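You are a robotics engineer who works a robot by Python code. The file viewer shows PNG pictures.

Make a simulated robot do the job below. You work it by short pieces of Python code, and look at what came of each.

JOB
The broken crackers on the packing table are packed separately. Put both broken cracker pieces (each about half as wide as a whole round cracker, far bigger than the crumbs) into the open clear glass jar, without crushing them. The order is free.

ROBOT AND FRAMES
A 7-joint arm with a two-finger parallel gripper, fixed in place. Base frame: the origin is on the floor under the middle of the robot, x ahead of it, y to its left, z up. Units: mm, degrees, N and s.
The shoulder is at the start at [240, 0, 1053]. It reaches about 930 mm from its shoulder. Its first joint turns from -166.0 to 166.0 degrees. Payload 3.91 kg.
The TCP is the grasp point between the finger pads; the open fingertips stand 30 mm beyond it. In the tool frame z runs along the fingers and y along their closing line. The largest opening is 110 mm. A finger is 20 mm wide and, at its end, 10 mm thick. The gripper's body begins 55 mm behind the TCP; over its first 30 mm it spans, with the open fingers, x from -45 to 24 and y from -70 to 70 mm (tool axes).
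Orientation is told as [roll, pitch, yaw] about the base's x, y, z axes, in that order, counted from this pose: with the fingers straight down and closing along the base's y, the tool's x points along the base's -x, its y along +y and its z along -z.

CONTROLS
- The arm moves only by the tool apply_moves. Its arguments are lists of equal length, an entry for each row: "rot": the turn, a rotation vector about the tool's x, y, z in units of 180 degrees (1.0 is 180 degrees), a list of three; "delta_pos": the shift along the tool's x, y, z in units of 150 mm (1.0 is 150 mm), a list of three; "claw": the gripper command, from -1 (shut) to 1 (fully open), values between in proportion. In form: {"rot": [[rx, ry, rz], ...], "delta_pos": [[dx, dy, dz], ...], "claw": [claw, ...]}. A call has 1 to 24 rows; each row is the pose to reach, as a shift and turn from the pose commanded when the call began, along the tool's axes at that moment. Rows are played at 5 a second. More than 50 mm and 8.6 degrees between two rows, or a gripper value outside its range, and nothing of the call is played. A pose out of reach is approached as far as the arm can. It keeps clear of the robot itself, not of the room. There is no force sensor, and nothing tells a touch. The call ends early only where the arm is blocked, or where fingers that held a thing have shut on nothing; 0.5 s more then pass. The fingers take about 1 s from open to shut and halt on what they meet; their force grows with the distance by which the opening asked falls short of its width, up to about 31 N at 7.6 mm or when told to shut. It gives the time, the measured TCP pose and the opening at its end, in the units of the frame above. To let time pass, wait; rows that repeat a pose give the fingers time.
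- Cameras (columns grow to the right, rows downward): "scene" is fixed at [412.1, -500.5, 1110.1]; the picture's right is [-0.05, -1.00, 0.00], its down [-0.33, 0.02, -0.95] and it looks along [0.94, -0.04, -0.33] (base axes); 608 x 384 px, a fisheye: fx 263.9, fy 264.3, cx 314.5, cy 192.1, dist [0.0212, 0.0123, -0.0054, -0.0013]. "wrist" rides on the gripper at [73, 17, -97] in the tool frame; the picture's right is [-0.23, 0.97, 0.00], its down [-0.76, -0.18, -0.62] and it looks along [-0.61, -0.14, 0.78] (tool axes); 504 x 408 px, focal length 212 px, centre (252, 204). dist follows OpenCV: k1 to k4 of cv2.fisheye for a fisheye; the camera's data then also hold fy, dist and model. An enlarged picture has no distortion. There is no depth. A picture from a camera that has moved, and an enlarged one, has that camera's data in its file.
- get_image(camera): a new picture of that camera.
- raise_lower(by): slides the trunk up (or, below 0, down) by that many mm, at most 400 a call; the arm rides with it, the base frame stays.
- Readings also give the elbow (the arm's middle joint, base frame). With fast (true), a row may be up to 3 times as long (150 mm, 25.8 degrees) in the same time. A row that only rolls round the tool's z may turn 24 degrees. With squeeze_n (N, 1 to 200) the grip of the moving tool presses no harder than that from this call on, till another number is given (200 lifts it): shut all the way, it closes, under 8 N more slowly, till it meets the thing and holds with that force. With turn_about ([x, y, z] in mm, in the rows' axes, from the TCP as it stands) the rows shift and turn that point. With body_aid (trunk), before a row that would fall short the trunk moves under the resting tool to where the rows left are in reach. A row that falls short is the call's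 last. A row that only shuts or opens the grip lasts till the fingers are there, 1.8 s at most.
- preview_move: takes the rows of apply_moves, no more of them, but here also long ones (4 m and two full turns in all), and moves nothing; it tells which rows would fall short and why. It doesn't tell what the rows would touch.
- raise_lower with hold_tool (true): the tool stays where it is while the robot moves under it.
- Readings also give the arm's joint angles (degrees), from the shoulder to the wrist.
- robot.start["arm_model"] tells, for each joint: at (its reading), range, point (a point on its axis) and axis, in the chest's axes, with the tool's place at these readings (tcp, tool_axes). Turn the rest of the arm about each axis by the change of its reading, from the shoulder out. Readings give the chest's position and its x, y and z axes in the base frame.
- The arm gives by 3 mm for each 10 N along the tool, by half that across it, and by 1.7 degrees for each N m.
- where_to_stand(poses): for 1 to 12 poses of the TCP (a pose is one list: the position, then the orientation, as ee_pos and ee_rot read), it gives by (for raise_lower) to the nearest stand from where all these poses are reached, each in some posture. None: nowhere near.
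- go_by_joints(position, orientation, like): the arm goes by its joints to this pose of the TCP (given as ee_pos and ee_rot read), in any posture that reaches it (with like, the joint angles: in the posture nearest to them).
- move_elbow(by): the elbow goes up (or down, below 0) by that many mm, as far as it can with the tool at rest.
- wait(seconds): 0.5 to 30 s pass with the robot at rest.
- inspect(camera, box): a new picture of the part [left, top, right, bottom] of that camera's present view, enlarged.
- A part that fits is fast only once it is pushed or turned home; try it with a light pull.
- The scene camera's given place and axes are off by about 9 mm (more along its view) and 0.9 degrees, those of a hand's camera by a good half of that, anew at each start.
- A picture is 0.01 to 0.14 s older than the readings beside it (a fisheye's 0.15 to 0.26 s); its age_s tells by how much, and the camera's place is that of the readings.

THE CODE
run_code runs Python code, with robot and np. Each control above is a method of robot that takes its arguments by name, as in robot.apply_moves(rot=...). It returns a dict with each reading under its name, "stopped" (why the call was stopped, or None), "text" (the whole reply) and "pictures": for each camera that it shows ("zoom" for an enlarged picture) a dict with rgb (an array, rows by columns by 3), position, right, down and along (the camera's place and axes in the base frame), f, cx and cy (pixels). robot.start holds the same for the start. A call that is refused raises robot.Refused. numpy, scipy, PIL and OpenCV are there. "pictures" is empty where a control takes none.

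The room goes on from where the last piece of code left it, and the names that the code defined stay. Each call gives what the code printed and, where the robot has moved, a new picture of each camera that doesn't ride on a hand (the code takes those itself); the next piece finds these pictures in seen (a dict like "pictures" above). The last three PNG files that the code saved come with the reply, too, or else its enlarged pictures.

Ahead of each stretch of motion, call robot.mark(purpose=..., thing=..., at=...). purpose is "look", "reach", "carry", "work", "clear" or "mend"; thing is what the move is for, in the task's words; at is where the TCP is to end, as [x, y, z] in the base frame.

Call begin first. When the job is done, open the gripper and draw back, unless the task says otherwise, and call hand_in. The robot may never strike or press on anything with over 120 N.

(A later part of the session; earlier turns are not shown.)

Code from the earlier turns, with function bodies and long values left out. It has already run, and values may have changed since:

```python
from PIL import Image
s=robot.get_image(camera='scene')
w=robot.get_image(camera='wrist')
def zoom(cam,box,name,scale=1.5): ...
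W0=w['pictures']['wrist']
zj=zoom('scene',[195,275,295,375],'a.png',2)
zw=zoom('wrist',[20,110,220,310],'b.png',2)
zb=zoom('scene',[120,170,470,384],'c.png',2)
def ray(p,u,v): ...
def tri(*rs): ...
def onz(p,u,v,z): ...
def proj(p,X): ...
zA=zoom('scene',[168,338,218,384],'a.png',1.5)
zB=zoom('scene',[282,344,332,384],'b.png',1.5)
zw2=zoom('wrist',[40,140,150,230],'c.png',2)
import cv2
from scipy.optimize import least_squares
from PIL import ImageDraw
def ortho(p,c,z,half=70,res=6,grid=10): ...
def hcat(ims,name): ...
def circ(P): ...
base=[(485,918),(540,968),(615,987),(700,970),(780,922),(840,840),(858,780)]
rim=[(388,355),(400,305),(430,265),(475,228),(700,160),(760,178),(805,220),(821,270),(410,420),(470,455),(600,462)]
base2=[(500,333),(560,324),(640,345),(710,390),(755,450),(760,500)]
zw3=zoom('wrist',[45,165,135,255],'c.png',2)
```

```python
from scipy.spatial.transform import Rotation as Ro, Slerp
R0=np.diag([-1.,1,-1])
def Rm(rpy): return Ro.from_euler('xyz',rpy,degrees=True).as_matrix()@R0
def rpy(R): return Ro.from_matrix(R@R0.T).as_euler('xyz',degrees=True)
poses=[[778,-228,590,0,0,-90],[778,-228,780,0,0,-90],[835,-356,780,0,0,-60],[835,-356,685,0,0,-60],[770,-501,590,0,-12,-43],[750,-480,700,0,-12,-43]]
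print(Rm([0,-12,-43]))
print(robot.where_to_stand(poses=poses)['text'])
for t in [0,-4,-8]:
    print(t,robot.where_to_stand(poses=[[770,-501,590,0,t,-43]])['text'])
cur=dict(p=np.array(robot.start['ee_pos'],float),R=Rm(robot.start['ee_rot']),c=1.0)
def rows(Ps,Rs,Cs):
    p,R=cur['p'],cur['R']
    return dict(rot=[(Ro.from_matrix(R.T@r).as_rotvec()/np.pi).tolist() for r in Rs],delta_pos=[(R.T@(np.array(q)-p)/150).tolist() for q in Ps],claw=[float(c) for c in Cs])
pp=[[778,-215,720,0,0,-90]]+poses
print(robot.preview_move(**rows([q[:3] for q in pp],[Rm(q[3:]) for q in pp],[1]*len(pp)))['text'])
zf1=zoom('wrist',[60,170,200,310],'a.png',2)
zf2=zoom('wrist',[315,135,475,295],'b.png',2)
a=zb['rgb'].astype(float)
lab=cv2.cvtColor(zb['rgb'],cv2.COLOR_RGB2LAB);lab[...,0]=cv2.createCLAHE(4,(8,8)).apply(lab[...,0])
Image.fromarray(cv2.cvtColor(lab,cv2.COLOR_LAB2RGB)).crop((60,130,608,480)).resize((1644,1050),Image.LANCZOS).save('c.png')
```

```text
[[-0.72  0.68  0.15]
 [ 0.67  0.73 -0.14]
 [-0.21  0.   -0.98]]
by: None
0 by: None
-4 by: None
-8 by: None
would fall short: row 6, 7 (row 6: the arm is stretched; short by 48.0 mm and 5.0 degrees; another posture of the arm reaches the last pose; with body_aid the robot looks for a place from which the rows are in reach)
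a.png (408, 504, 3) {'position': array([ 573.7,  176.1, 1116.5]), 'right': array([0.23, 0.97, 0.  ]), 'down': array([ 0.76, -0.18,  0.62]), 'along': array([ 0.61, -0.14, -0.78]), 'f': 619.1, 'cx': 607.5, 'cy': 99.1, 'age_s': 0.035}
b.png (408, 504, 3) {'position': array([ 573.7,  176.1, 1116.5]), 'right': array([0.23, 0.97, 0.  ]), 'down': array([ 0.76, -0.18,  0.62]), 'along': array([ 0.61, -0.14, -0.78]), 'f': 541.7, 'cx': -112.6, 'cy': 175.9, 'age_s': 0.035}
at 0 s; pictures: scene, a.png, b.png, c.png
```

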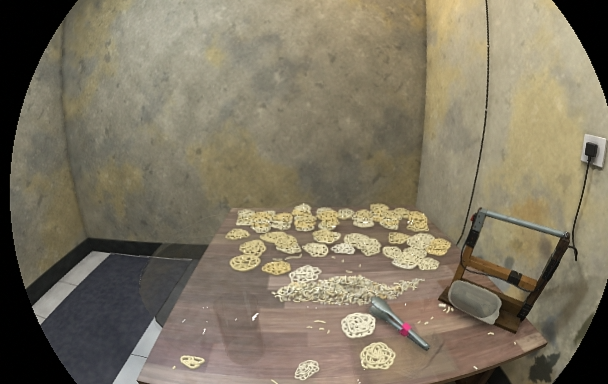

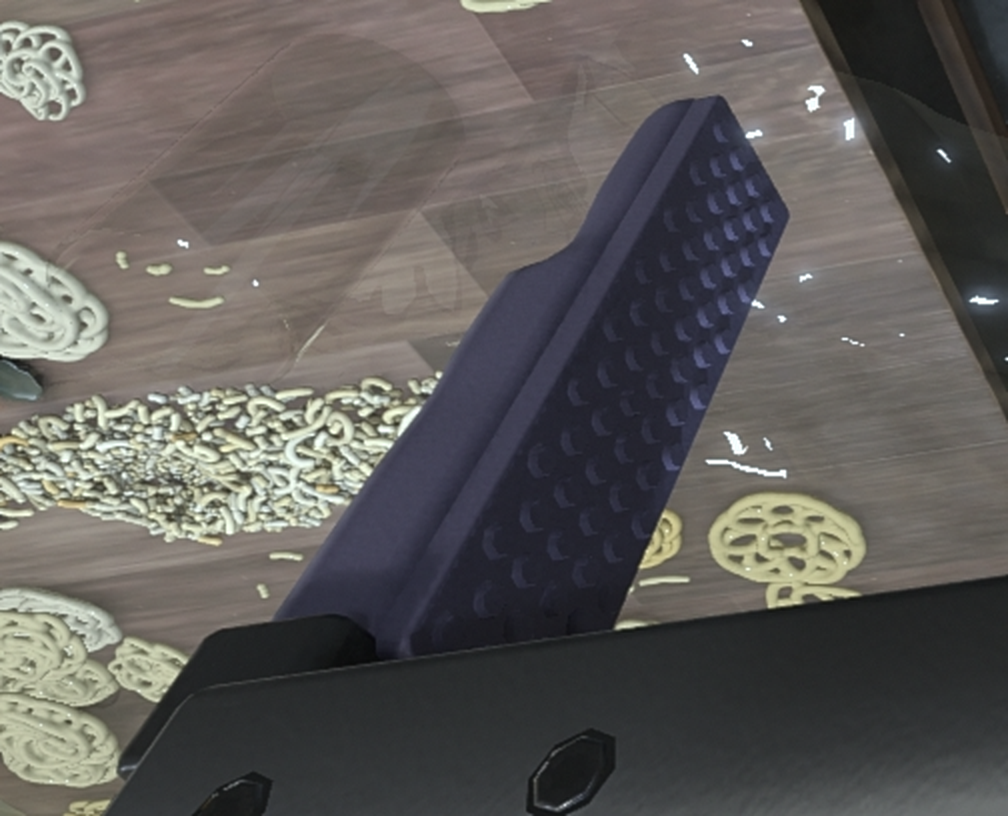

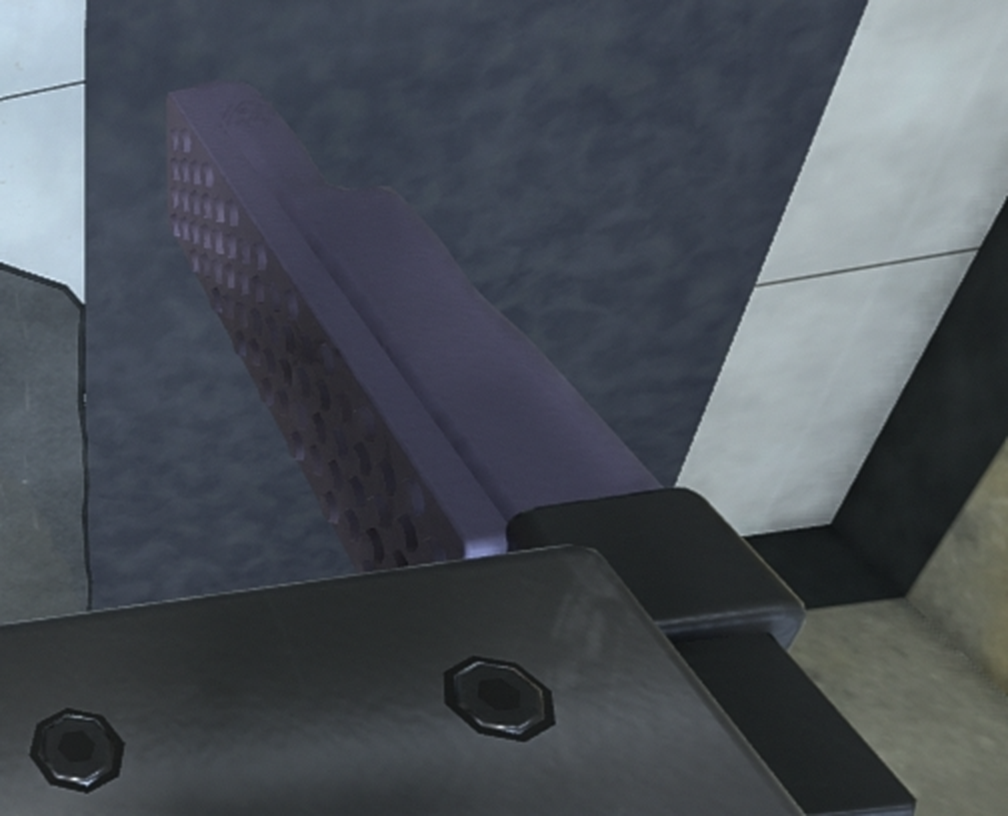

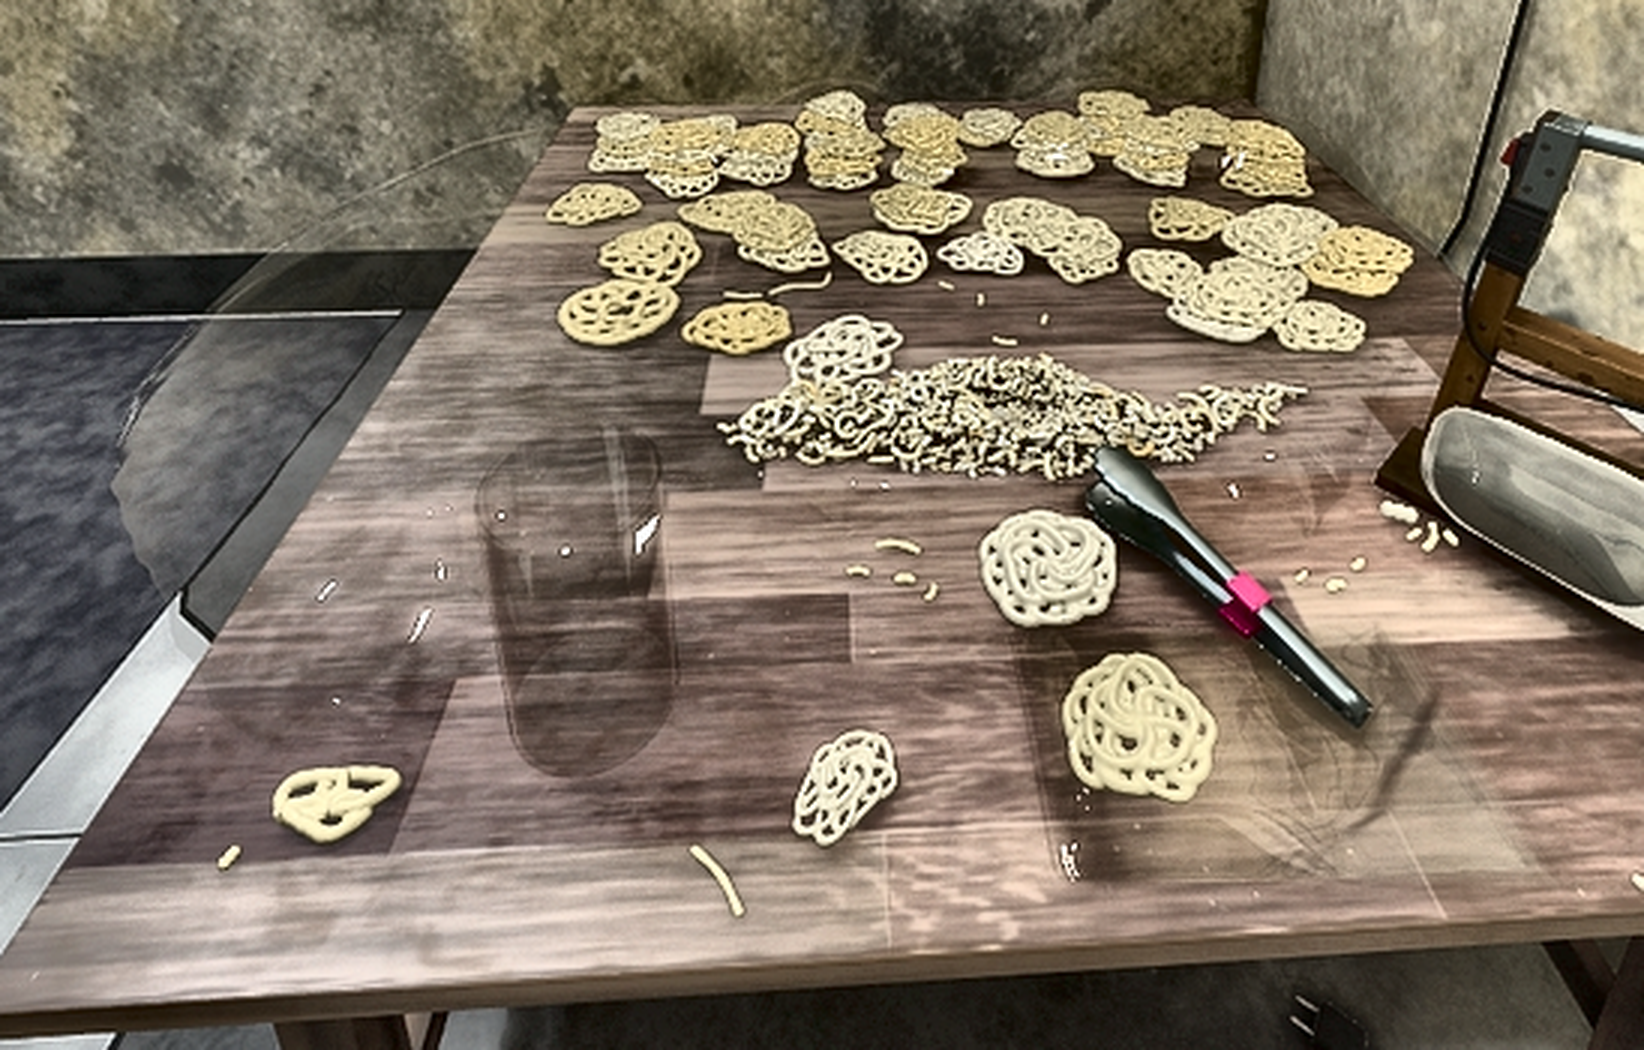

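```python
am=robot.start['arm_model']
AT=np.array(am['at']);PT=np.array(am['point']);AX=np.array(am['axis']);RG=np.array(am['range'])
def fk(q,chest):
    R=np.eye(3);t=np.zeros(3);pts=[]
    for i in range(7):
        pts.append(R@PT[i]+t+chest)
        Ri=Ro.from_rotvec(AX[i]/np.linalg.norm(AX[i])*np.radians(q[i]-AT[i])).as_matrix()
        t=t+R@(PT[i]-Ri@PT[i]);R=R@Ri
    return R@np.array(am['tcp'])+t+chest,R@np.array(am['tool_axes']).T,np.array(pts)
for q4 in [2,10,20,30,40,50]:
    q=AT.copy();q[3]=q4;p,R,pts=fk(q,np.zeros(3));print(q4,np.linalg.norm(pts[5]-pts[1]))
for q in poses: print(q,robot.where_to_stand(poses=[q])['text'])
for t in [-12,-16,-20,-25]:
    print('B',t,robot.where_to_stand(poses=[[768,-499,590,0,t,-43]])['text'])
for t in [0,-3,-6,-10]:
    print('J',t,robot.where_to_stand(poses=[[838,-358,780,0,t,-31],[838,-358,685,0,t,-31]])['text'])
# finger shape in tool frame
def totool(p,P,R):
    q=dict(p);q['position']=R.T@(p['position']-P)
    for k in['right','down','along']:q[k]=R.T@p[k]
    return q
def onx(p,u,v,x):
    o,d=ray(p,u,v);return o+d*(x-o[0])/d[0]
t1=totool(zf1,cur['p'],cur['R']);t2=totool(zf2,cur['p'],cur['R'])
print(t1['position'])
for u,v,x in [(721,97,10),(789,214,-10),(668,103,10),(572,245,10),(511,272,10),(430,405,10),(274,620,10),(410,640,10)]:print((u,v),onx(t1,u/2,v/2,x))
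for u,v,x in [(169,95,10),(172,232,-10),(250,85,10),(328,183,10),(395,190,10),(480,295,10),(662,488,10),(463,545,10)]:print((u,v),onx(t2,u/2,v/2,x))
```

```text
2 721.2020144695858
10 723.4862955990772
20 721.3852948124107
30 713.7941163993884
40 700.7705338130814
50 682.4136643838635
[778, -228, 590, 0, 0, -90] by: -200.0
[778, -228, 780, 0, 0, -90] by: 0.0
[835, -356, 780, 0, 0, -60] by: None
[835, -356, 685, 0, 0, -60] by: None
[770, -501, 590, 0, -12, -43] by: None
[750, -480, 700, 0, -12, -43] by: -100.0
B -12 by: -200.0
B -16 by: -200.0
B -20 by: -200.0
B -25 by: -200.0
J 0 by: None
J -3 by: None
J -6 by: -100.0
J -10 by: -100.0
[ 73.5  15.9 -96.2]
(721, 97) [ 10.   -56.23  20.52]
(789, 214) [-10.   -58.37  24.04]
(668, 103) [ 10.   -63.24  21.68]
(572, 245) [ 10.   -64.36  -2.97]
(511, 272) [ 10.   -69.84  -5.58]
(430, 405) [ 10.   -69.04 -23.07]
(274, 620) [ 10.   -70.43 -43.9 ]
(410, 640) [ 10.   -56.97 -47.45]
(169, 95) [10.   47.77 19.79]
(172, 232) [-10.    48.36  21.06]
(250, 85) [10.   56.27 18.25]
(328, 183) [10.   56.24 -3.83]
(395, 190) [10.   61.02 -7.07]
(480, 295) [ 10.    60.48 -23.86]
(662, 488) [ 10.    61.17 -45.96]
(463, 545) [ 10.    47.79 -48.19]
at 0 s; pictures: scene
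```

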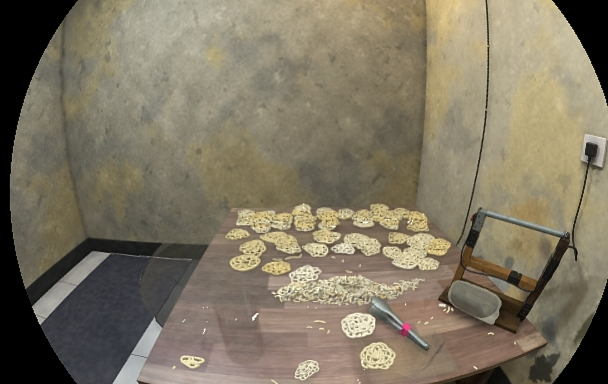

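```python
from math import comb
def bez(C,t):
    n=len(C)-1;return sum(comb(n,i)*(1-t)**(n-i)*t**i*np.array(c,float) for i,c in enumerate(C))
def ease(t,a=0.3):
    v=1/(1-a)
    return v*t*t/(2*a) if t<a else (1-v*(1-t)**2/(2*a) if t>1-a else v*(t-a/2))
def plan(ctrl,R1=None,c1=None,n=10,rspan=(0,1),cspan=(0,1)):
    R1=cur['R'] if R1 is None else R1;c1=cur['c'] if c1 is None else c1
    C=[cur['p']]+list(ctrl);ts=np.linspace(0,1,400);Q=np.array([bez(C,t) for t in ts])
    L=np.r_[0,np.cumsum(np.linalg.norm(np.diff(Q,axis=0),axis=1)+1e-9)];L/=L[-1]
    sl=Slerp([0,1],Ro.from_matrix([cur['R'],R1]));Ps=[];Rs=[];Cs=[]
    for i in range(1,n+1):
        s=ease(i/n);Ps.append(bez(C,np.interp(s,L,ts)))
        Rs.append(sl(np.clip((s-rspan[0])/(rspan[1]-rspan[0]),0,1)).as_matrix())
        Cs.append(cur['c']+(c1-cur['c'])*np.clip((s-cspan[0])/(cspan[1]-cspan[0]),0,1))
    return Ps,Rs,Cs
def play(pl,**k):
    r=robot.apply_moves(**rows(*pl),**k)
    cur.update(p=pl[0][-1],R=pl[1][-1],c=pl[2][-1]);print(r['text']);return r
claw=lambda w:w/55-1
views=[]
def keep(tag,r,pics): views.append(dict(tag=tag,P=np.array(r['ee_pos'],float),R=Rm(r['ee_rot']),w=r['grip_width'],pics=pics))
keep('start',robot.start,[W0,zw,zw2,zw3,zf1,zf2])
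robot.mark(purpose='reach',thing='broken cracker piece',at=[780,-222,690])
r=robot.raise_lower(by=-195);print(r['text'])
cur['p']=np.array(r['ee_pos'],float)
W1=robot.get_image(camera='wrist')['pictures']['wrist']
keep('low',r,[W1])
pl=plan([[750,-150,810],[780,-222,690]],Rm([0,0,-90]),claw(64),n=16)
pv=robot.preview_move(**rows(*pl));print(pv['text'])
if 'would fall short' not in pv['text'] or 'none' in pv['text'].lower():
    r=play(pl)
    W2=robot.get_image(camera='wrist')['pictures']['wrist']
    keep('preA',r,[W2])
    Image.fromarray(W2['rgb']).resize((1008,816),Image.LANCZOS).save('w.png')
    zs2=zoom('scene',[90,190,290,384],'a.png',2)
```

```text
clock: 3.0
ee_pos: [645.9, 159.7, 825.3]
ee_rot: [0.0, 0.0, 0.0]
grip_width: 109.9
joint angles: [39.3, 117.1, -81.6, 110.2, -61.8, 87.9, -107.6]
elbow: [505.0, -174.8, 1026.4]
trunk travel left (down, up): [-373.0, 309.0]
chest position: [140.7, 0.3, 857.6]
chest axes: [[1.0, 0.0, -0.0001], [0.0, 1.0, 0.0], [0.0001, 0.0, 1.0]]
every row is in reach
clock: 6.7
ee_pos: [781.7, -221.2, 690.1]
ee_rot: [0.2, 0.1, -90.1]
grip_width: 63.9
joint angles: [63.6, 99.9, -96.0, 82.9, -79.4, 85.2, -71.6]
elbow: [427.8, -304.0, 916.4]
joints allow a turn about the tool's z of: [250.0, -100.0]
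trunk travel left (down, up): [-373.0, 309.0]
chest position: [140.6, 0.3, 858.1]
chest axes: [[1.0, 0.0, 0.0], [0.0, 1.0, 0.0001], [0.0, -0.0001, 1.0]]
a.png (608, 608, 3) {'position': array([ 412.1, -500.5, 1110.1]), 'right': array([-0.05, -1.  ,  0.  ]), 'down': array([-0.33,  0.02, -0.95]), 'along': array([ 0.94, -0.04, -0.33]), 'f': 451.0, 'cx': 649.7, 'cy': 28.9, 'age_s': 0.214}
at 7 s; pictures: scene, w.png, a.png
```

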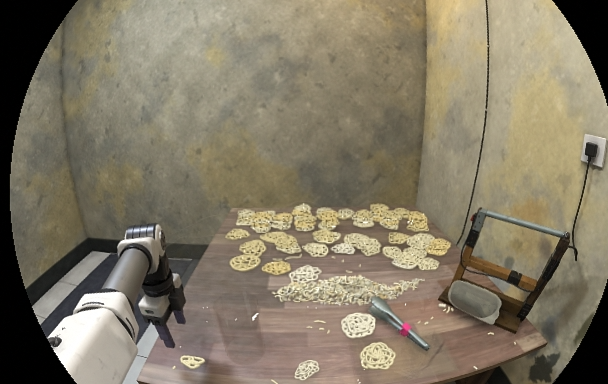

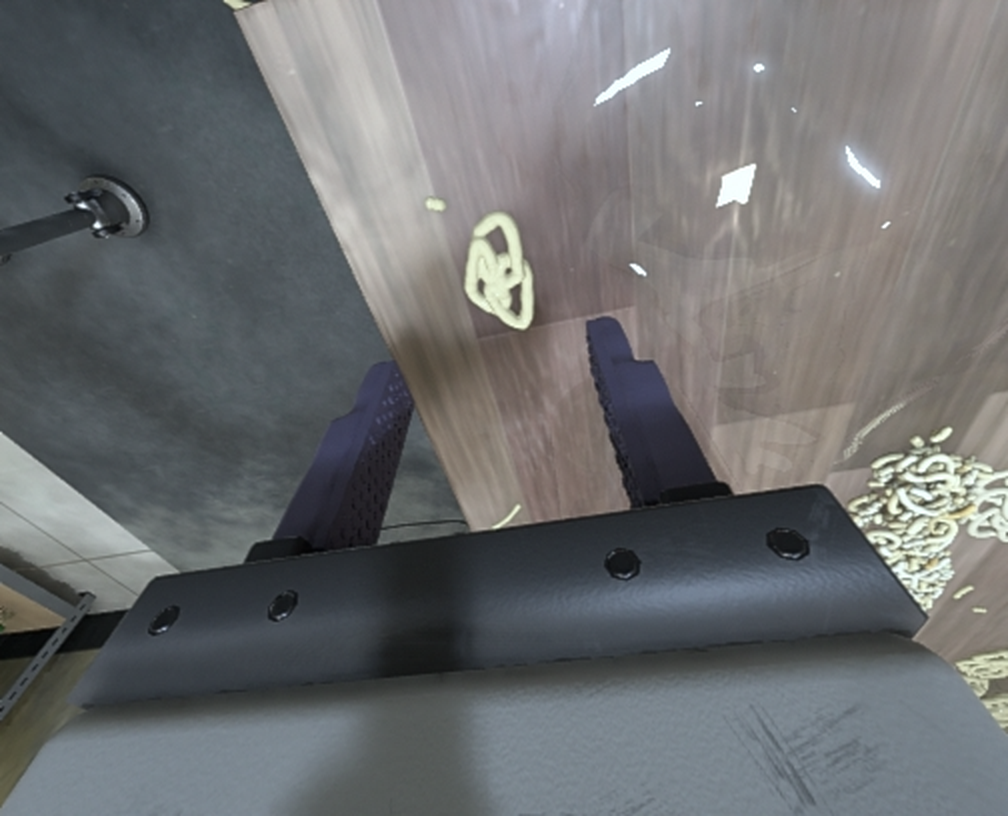

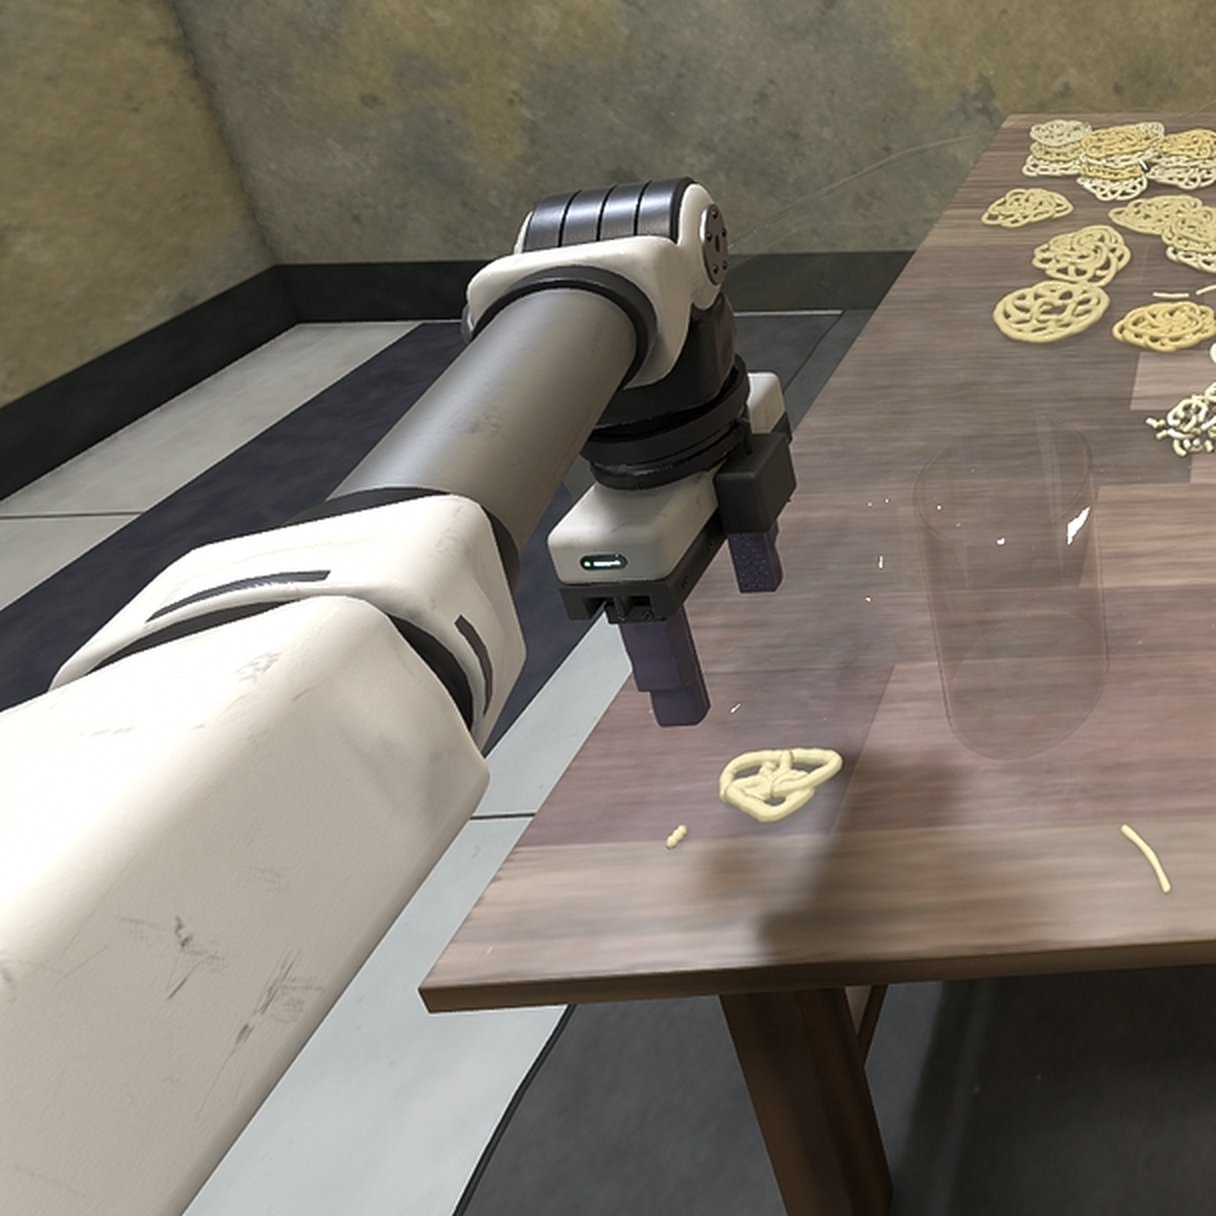

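```python
print('pole',onz(W2,110/2,207/2,0))
w2a=zoom('wrist',[190,80,330,190],'a.png',2)
w2b=zoom('wrist',[160,140,340,280],'b.png',2)
s2a=zoom('scene',[145,295,215,375],'c.png',2)
views[-1]['pics']+= [w2a,w2b]
```

```text
pole [ 101.38 -171.97    0.  ]
a.png (408, 504, 3) {'position': array([ 798.9, -149.1,  785.6]), 'right': array([ 0.97, -0.23,  0.  ]), 'down': array([-0.18, -0.76,  0.62]), 'along': array([-0.14, -0.6 , -0.78]), 'f': 764.7, 'cx': 223.2, 'cy': 452.4, 'age_s': 0.045}
b.png (408, 504, 3) {'position': array([ 798.9, -149.1,  785.6]), 'right': array([ 0.97, -0.23,  0.  ]), 'down': array([-0.18, -0.76,  0.62]), 'along': array([-0.14, -0.6 , -0.78]), 'f': 594.8, 'cx': 257.6, 'cy': 187.2, 'age_s': 0.045}
c.png (608, 608, 3) {'position': array([ 412.1, -500.5, 1110.1]), 'right': array([-0.05, -1.  ,  0.  ]), 'down': array([-0.33,  0.02, -0.95]), 'along': array([ 0.94, -0.04, -0.33]), 'f': 1127.0, 'cx': 1044.6, 'cy': -483.5, 'age_s': 0.214}
at 7 s; pictures: a.png, b.png, c.png
```

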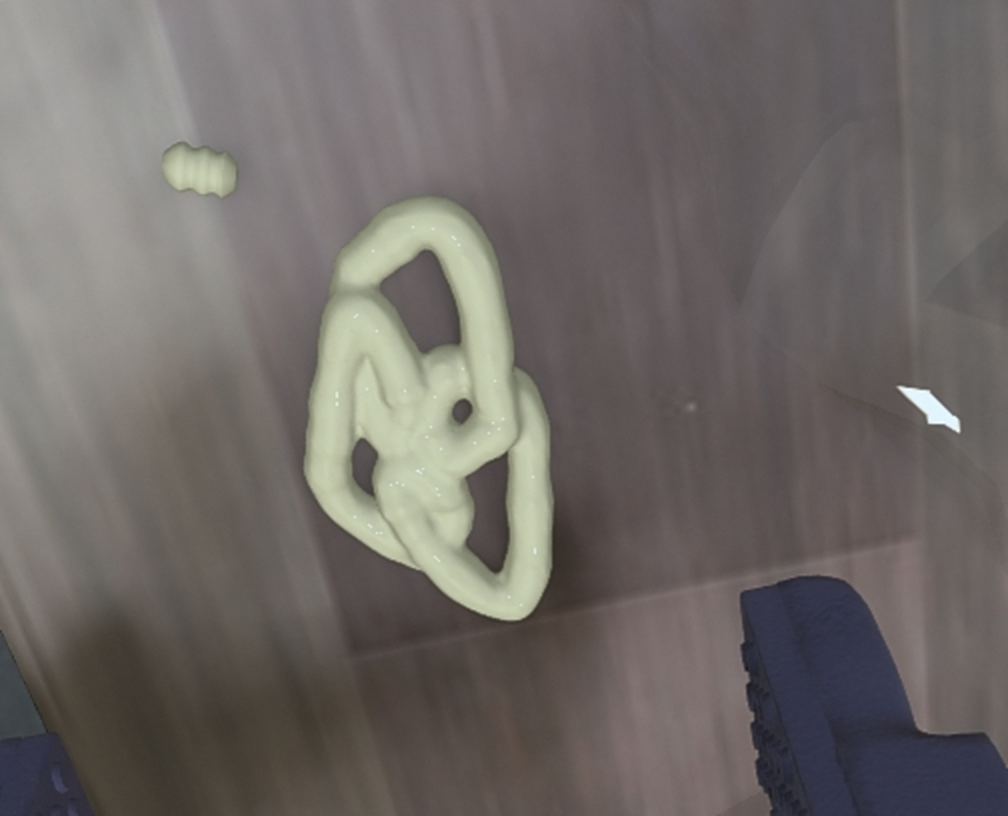

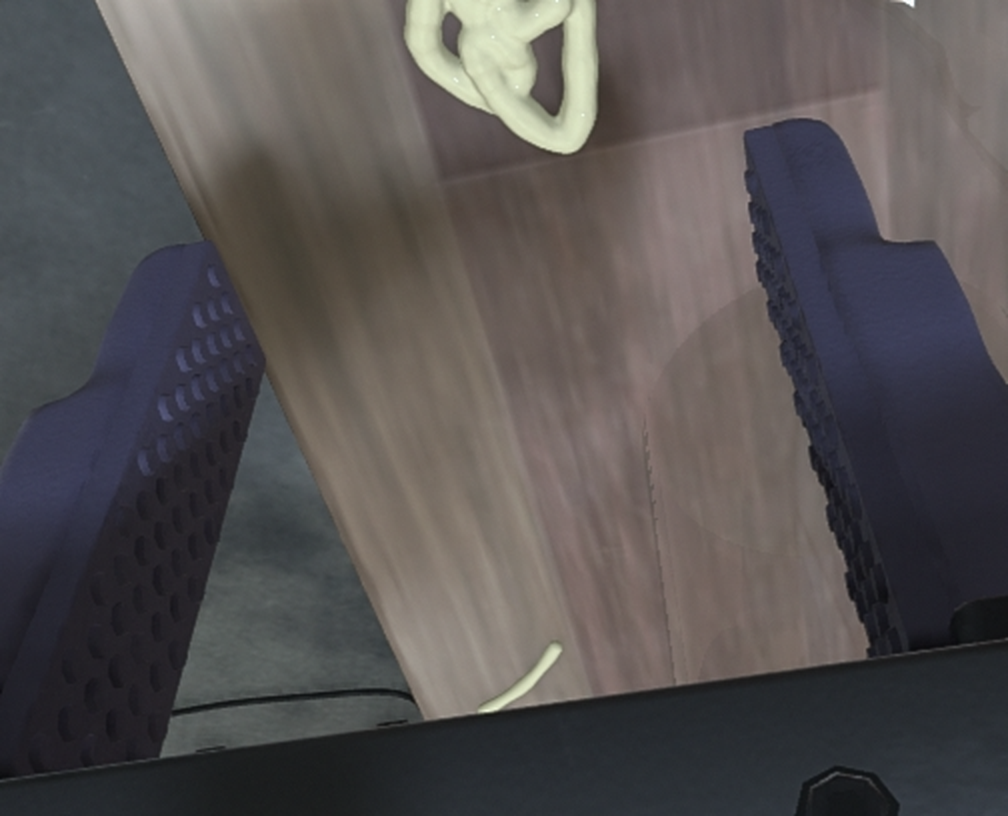

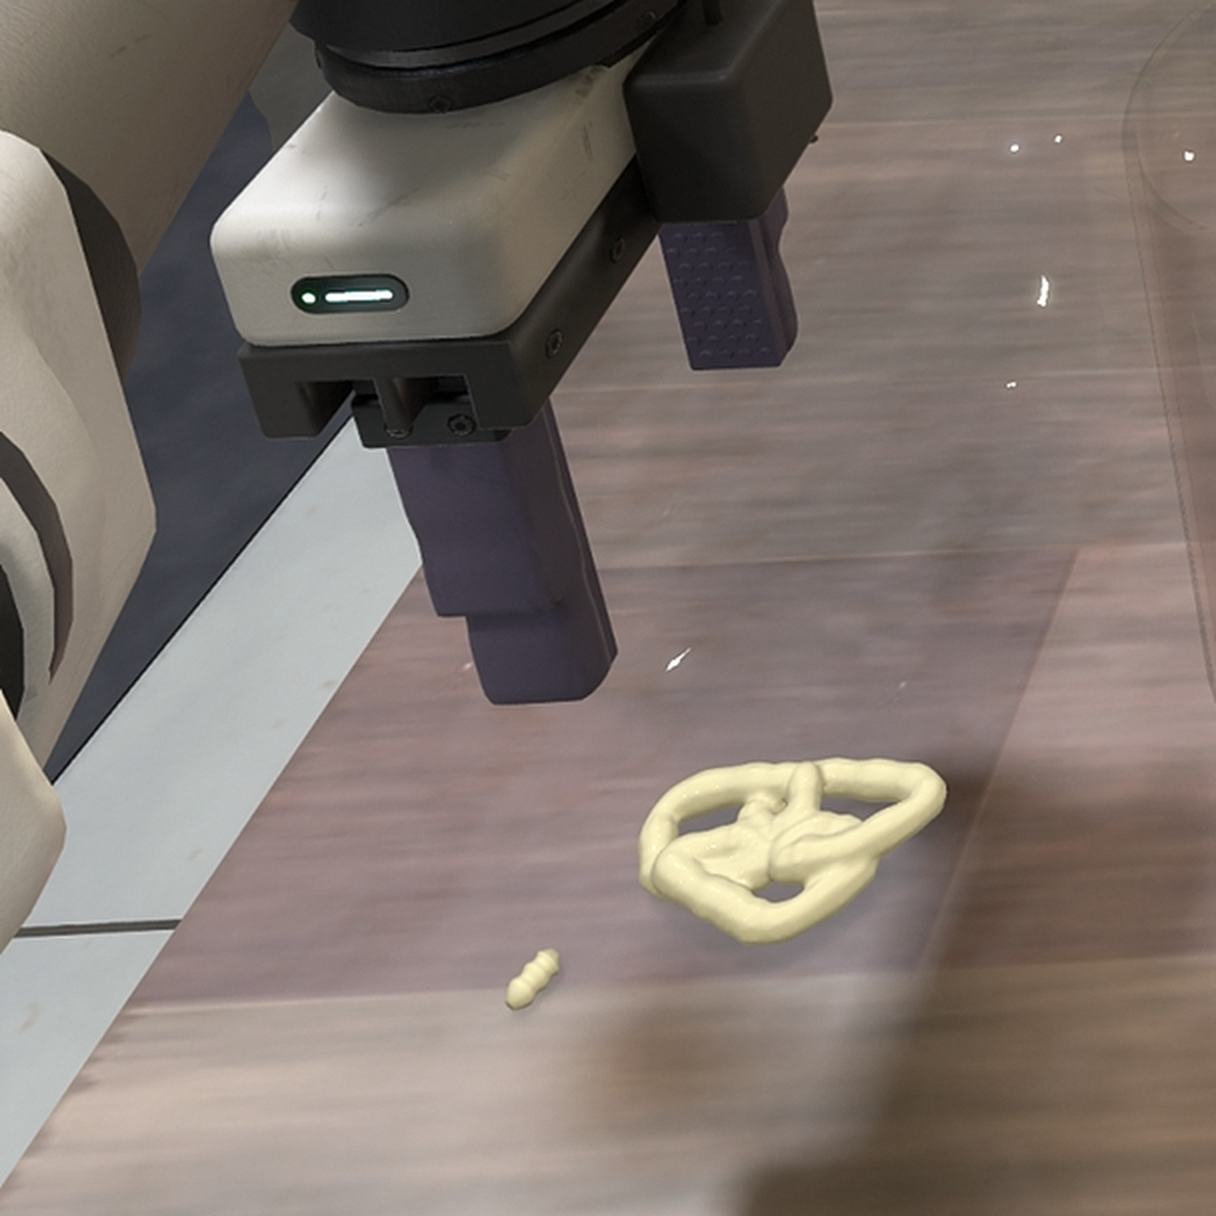

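```python
def viewof(p):
    for v in views:
        if any(p is q for q in v['pics']):return v
def corr(p,par):
    q=dict(p);v=viewof(p)
    if v is None:
        assert abs(p['position'][0]-412.1)<1
        dR=Ro.from_rotvec(np.radians(par[3:6])).as_matrix();dt=par[0:3]
    else:
        dR=Ro.from_rotvec(v['R']@np.radians(par[9:12])).as_matrix();dt=v['R']@par[6:9]
    q['position']=p['position']+dt
    for k in['right','down','along']:q[k]=dR@p[k]
    return q
# name: (height above table or None, [(pic,u,v,scale)])
feat={'F1':(0,[(s2a,1078,547,2),(w2a,917,540,2),(zw2,866,431,2)]),
'F2':(0,[(zA,636,571,1.5),(w2a,353,661,2),(zw2,697,183,2)]),
'F3':(0,[(zA,622,240,1.5),(w2a,690,407,2),(zw2,892,330,2)]),
'cr':(None,[(zA,196,579,1.5),(w2a,200,169,2),(zw2,923,139,2)]),
'l1':(None,[(zj,900,1154,2),(w2b,555,650,2),(zw2,251,268,2)]),
'corner':(0,[(zs2,419,988,2),(W2,235,11,2),(zw,653,73,2)]),
'c3':(None,[(zb,718,623,2),(zw2,343,744,2)]),
'wh2':(None,[(zs2,1052,311,2),(zf1,787,538,2)]),
}
vs,vp=views[0],views[2]
fing=[(1,1,vp,w2b,745,130,2),(1,1,vs,zf2,169,95,2),(1,1,vp,s2a,691,369,2),(-1,1,vs,zf2,172,232,2),(-1,1,vp,s2a,780,366,2),
(1,-1,vp,w2b,213,241,2),(1,-1,vs,zf1,721,97,2),(-1,-1,vp,w2b,267,362,2),(-1,-1,vs,zf1,789,214,2),(-1,-1,vp,s2a,617,654,2)]
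def BA(verbose=True):
    names=list(feat)
    x0=np.r_[np.zeros(12),558,29,10,0.3,np.concatenate([tri(*[ray(p,u/s,v/s) for p,u,v,s in feat[n][1]])[0] for n in names])]
    def e(p,u,v,s,X,par,a,b):
        q=corr(p,par);o,d=ray(q,u/s,v/s);D=X-o;r=D-d*(D@d);return r/(a+b*np.linalg.norm(D))
    def res(x,pr=False):
        R=[x[0:3]/7,x[3:6]/0.6,x[6:9]/4,x[9:12]/0.4,[(x[13]-29.5)/2,(x[14]-10)/0.5,(x[15]-.3)/.5]]
        for i,n in enumerate(names):
            X=x[16+3*i:19+3*i]
            if feat[n][0] is not None:R.append([(X[2]-x[12]-feat[n][0])/0.2])
            es=[e(*ob,X,x,0.4,0.0015) for ob in feat[n][1]];R+=es
            if pr:print(n,X,[round(np.linalg.norm(k),1) for k in es])
        for sx,sy,v,*ob in fing:
            X=v['P']+v['R']@np.array([sx*x[14],sy*(v['w']/2+x[15]),x[13]])
            R.append(e(*ob,X,x,0.5,0.0005))
            if pr:print('f',sx,sy,v['tag'],R[-1])
        return np.concatenate(R)
    sol=least_squares(res,x0);x=sol.x;sd=np.sqrt(np.diag(np.linalg.inv(sol.jac.T@sol.jac)))
    if verbose:res(x,True)
    print(x[:16],'\n',sd[:16]);return x
par=BA()
for v in views:print(v['tag'],totool(v['pics'][0],v['P'],v['R'])['position'])
zt=par[12]
hcat([ortho(corr(p,par),(777,-226),zt+7,50,5) for p in (zA,zw2,w2a)],'a.png')
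Image.fromarray(W1['rgb']).resize((1512,1224),Image.LANCZOS).save('b.png')
```

```text
F1 [ 855.1  -267.84  548.67] [np.float64(0.4), np.float64(0.2), np.float64(0.4)]
F2 [ 758.12 -268.69  548.67] [np.float64(0.8), np.float64(0.4), np.float64(0.4)]
F3 [ 821.16 -237.4   548.66] [np.float64(0.2), np.float64(0.1), np.float64(0.3)]
cr [ 758.27 -187.14  552.46] [np.float64(0.1), np.float64(0.1), np.float64(0.2)]
l1 [ 751.1  -429.83  550.86] [np.float64(0.1), np.float64(0.2), np.float64(0.3)]
corner [ 700.51 -100.34  548.63] [np.float64(0.2), np.float64(0.4), np.float64(0.8)]
c3 [ 941.75 -550.48  552.77] [np.float64(0.2), np.float64(0.2)]
wh2 [1235.22 -290.87  556.9 ] [np.float64(0.2), np.float64(0.2)]
f 1 1 preA [-1.36 -0.18 -0.03]
f 1 1 start [0.34 1.   0.46]
f 1 1 preA [-0.13  0.1  -0.05]
f -1 1 start [-0.65  0.58 -0.29]
f -1 1 preA [-0.12  0.16 -0.02]
f 1 -1 preA [-1.26  0.99  0.01]
f 1 -1 start [ 0.27  1.31 -0.65]
f -1 -1 preA [-1.15  0.31  0.28]
f -1 -1 start [1.41 1.34 0.15]
f -1 -1 preA [0.14 0.09 0.16]
[  0.67  -3.78   2.83  -0.47  -0.36  -0.21   3.47   4.07   0.73  -0.02
   0.47  -0.43 548.66  29.55   9.77   0.42] 
 [3.55 4.19 4.48 0.32 0.31 0.31 0.75 0.39 1.89 0.09 0.17 0.18 2.29 1.77
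 0.22 0.32]
start [ 73.5  15.9 -96.2]
low [ 71.7  17.2 -97. ]
preA [ 72.3   17.41 -95.31]
at 7 s; pictures: a.png, b.png
```

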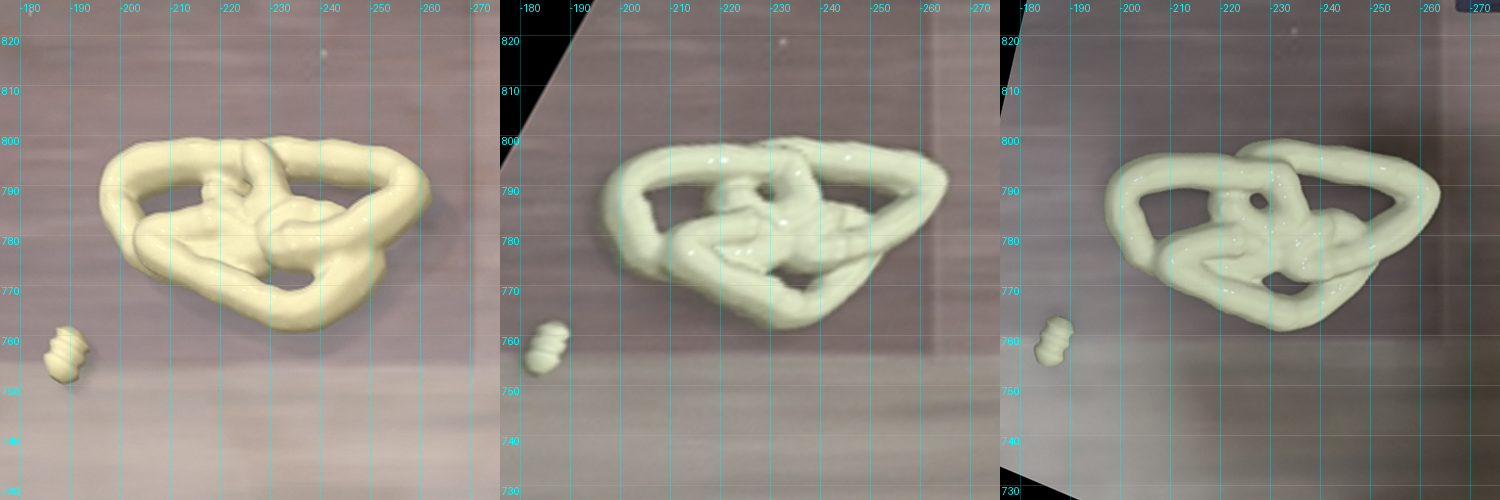

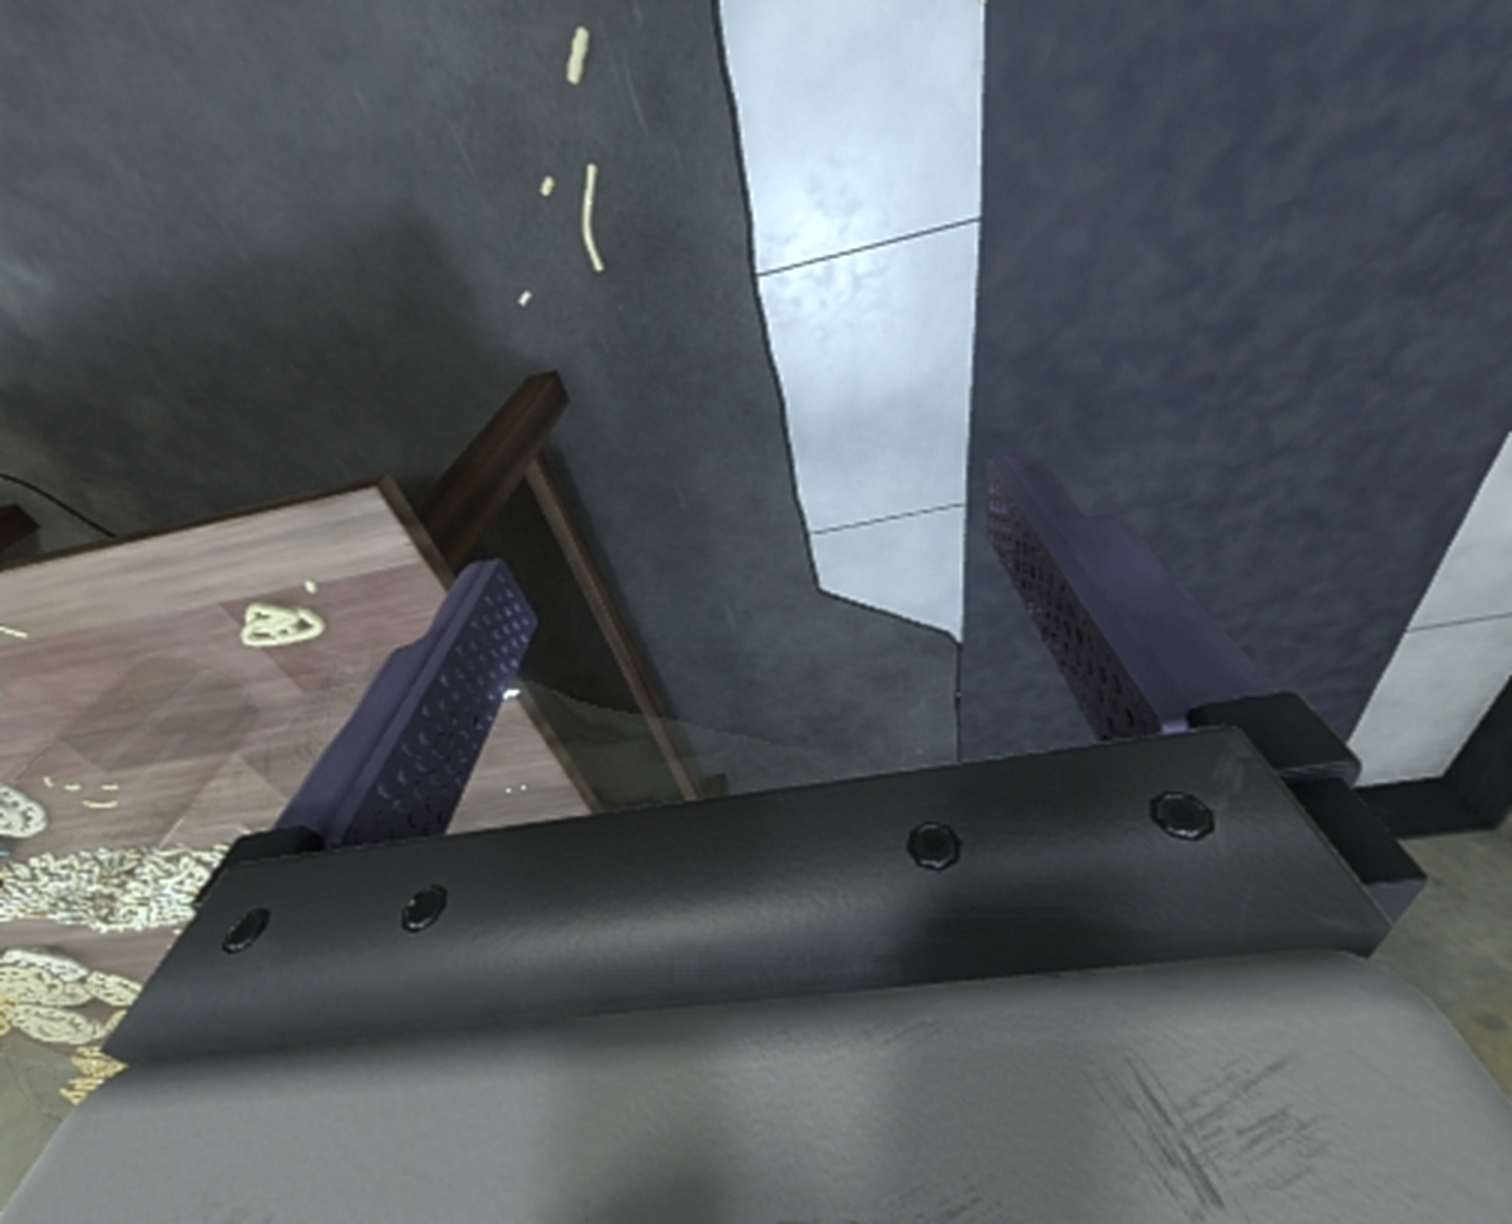

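```python
def jarfit():
    zt=par[12]
    print('base scene',circ(np.array([onz(corr(zj,par),u/2,v/2,zt) for u,v in base])))
    print('base wrist',circ(np.array([onz(corr(zw2,par),u/2,v/2,zt) for u,v in base2])))
    for z in [705,710,715]:print(z,circ(np.array([onz(corr(zj,par),u/2,v/2,z) for u,v in rim])))
jarfit()
robot.mark(purpose='reach',thing='broken cracker piece',at=[780,-231,583])
r=play(plan([[780,-231,640],[780,-231,583]],Rm([0,0,-90]),n=9))
W3=robot.get_image(camera='wrist')['pictures']['wrist']
w3=zoom('wrist',[170,115,330,245],'a.png',2)
s3=zoom('scene',[163,330,223,384],'b.png',2)
keep('atA',r,[W3,w3])
```

```text
base scene (array([ 841.43, -357.52,   49.54]), np.float64(0.5290178028669175))
base wrist (array([ 841.64, -360.08,   49.86]), np.float64(0.31694525824441655))
705 (array([ 849.28, -354.66,   50.21]), np.float64(1.5363848738437014))
710 (array([ 843.93, -356.5 ,   49.6 ]), np.float64(1.5175534359520029))
715 (array([ 838.58, -358.33,   48.98]), np.float64(1.4987219971985652))
clock: 8.8
ee_pos: [780.4, -231.8, 582.5]
ee_rot: [-0.1, 0.0, -90.0]
grip_width: 63.9
joint angles: [62.9, 91.9, -102.9, 81.2, -86.0, 77.5, -72.4]
elbow: [436.6, -304.7, 862.6]
joints allow a turn about the tool's z of: [260.0, -100.0]
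trunk travel left (down, up): [-373.0, 309.0]
chest position: [140.6, 0.3, 858.1]
chest axes: [[1.0, 0.0, 0.0], [0.0, 1.0, 0.0], [0.0, 0.0, 1.0]]
a.png (408, 504, 3) {'position': array([ 798.1, -156.8,  678.2]), 'right': array([ 0.97, -0.23,  0.  ]), 'down': array([-0.18, -0.76,  0.62]), 'along': array([-0.14, -0.61, -0.78]), 'f': 666.7, 'cx': 258.3, 'cy': 279.3, 'age_s': 0.019}
b.png (608, 608, 3) {'position': array([ 412.1, -500.5, 1110.1]), 'right': array([-0.05, -1.  ,  0.  ]), 'down': array([-0.33,  0.02, -0.95]), 'along': array([ 0.94, -0.04, -0.33]), 'f': 1501.3, 'cx': 1194.3, 'cy': -893.5, 'age_s': 0.19}
at 10 s; pictures: scene, a.png, b.png
```

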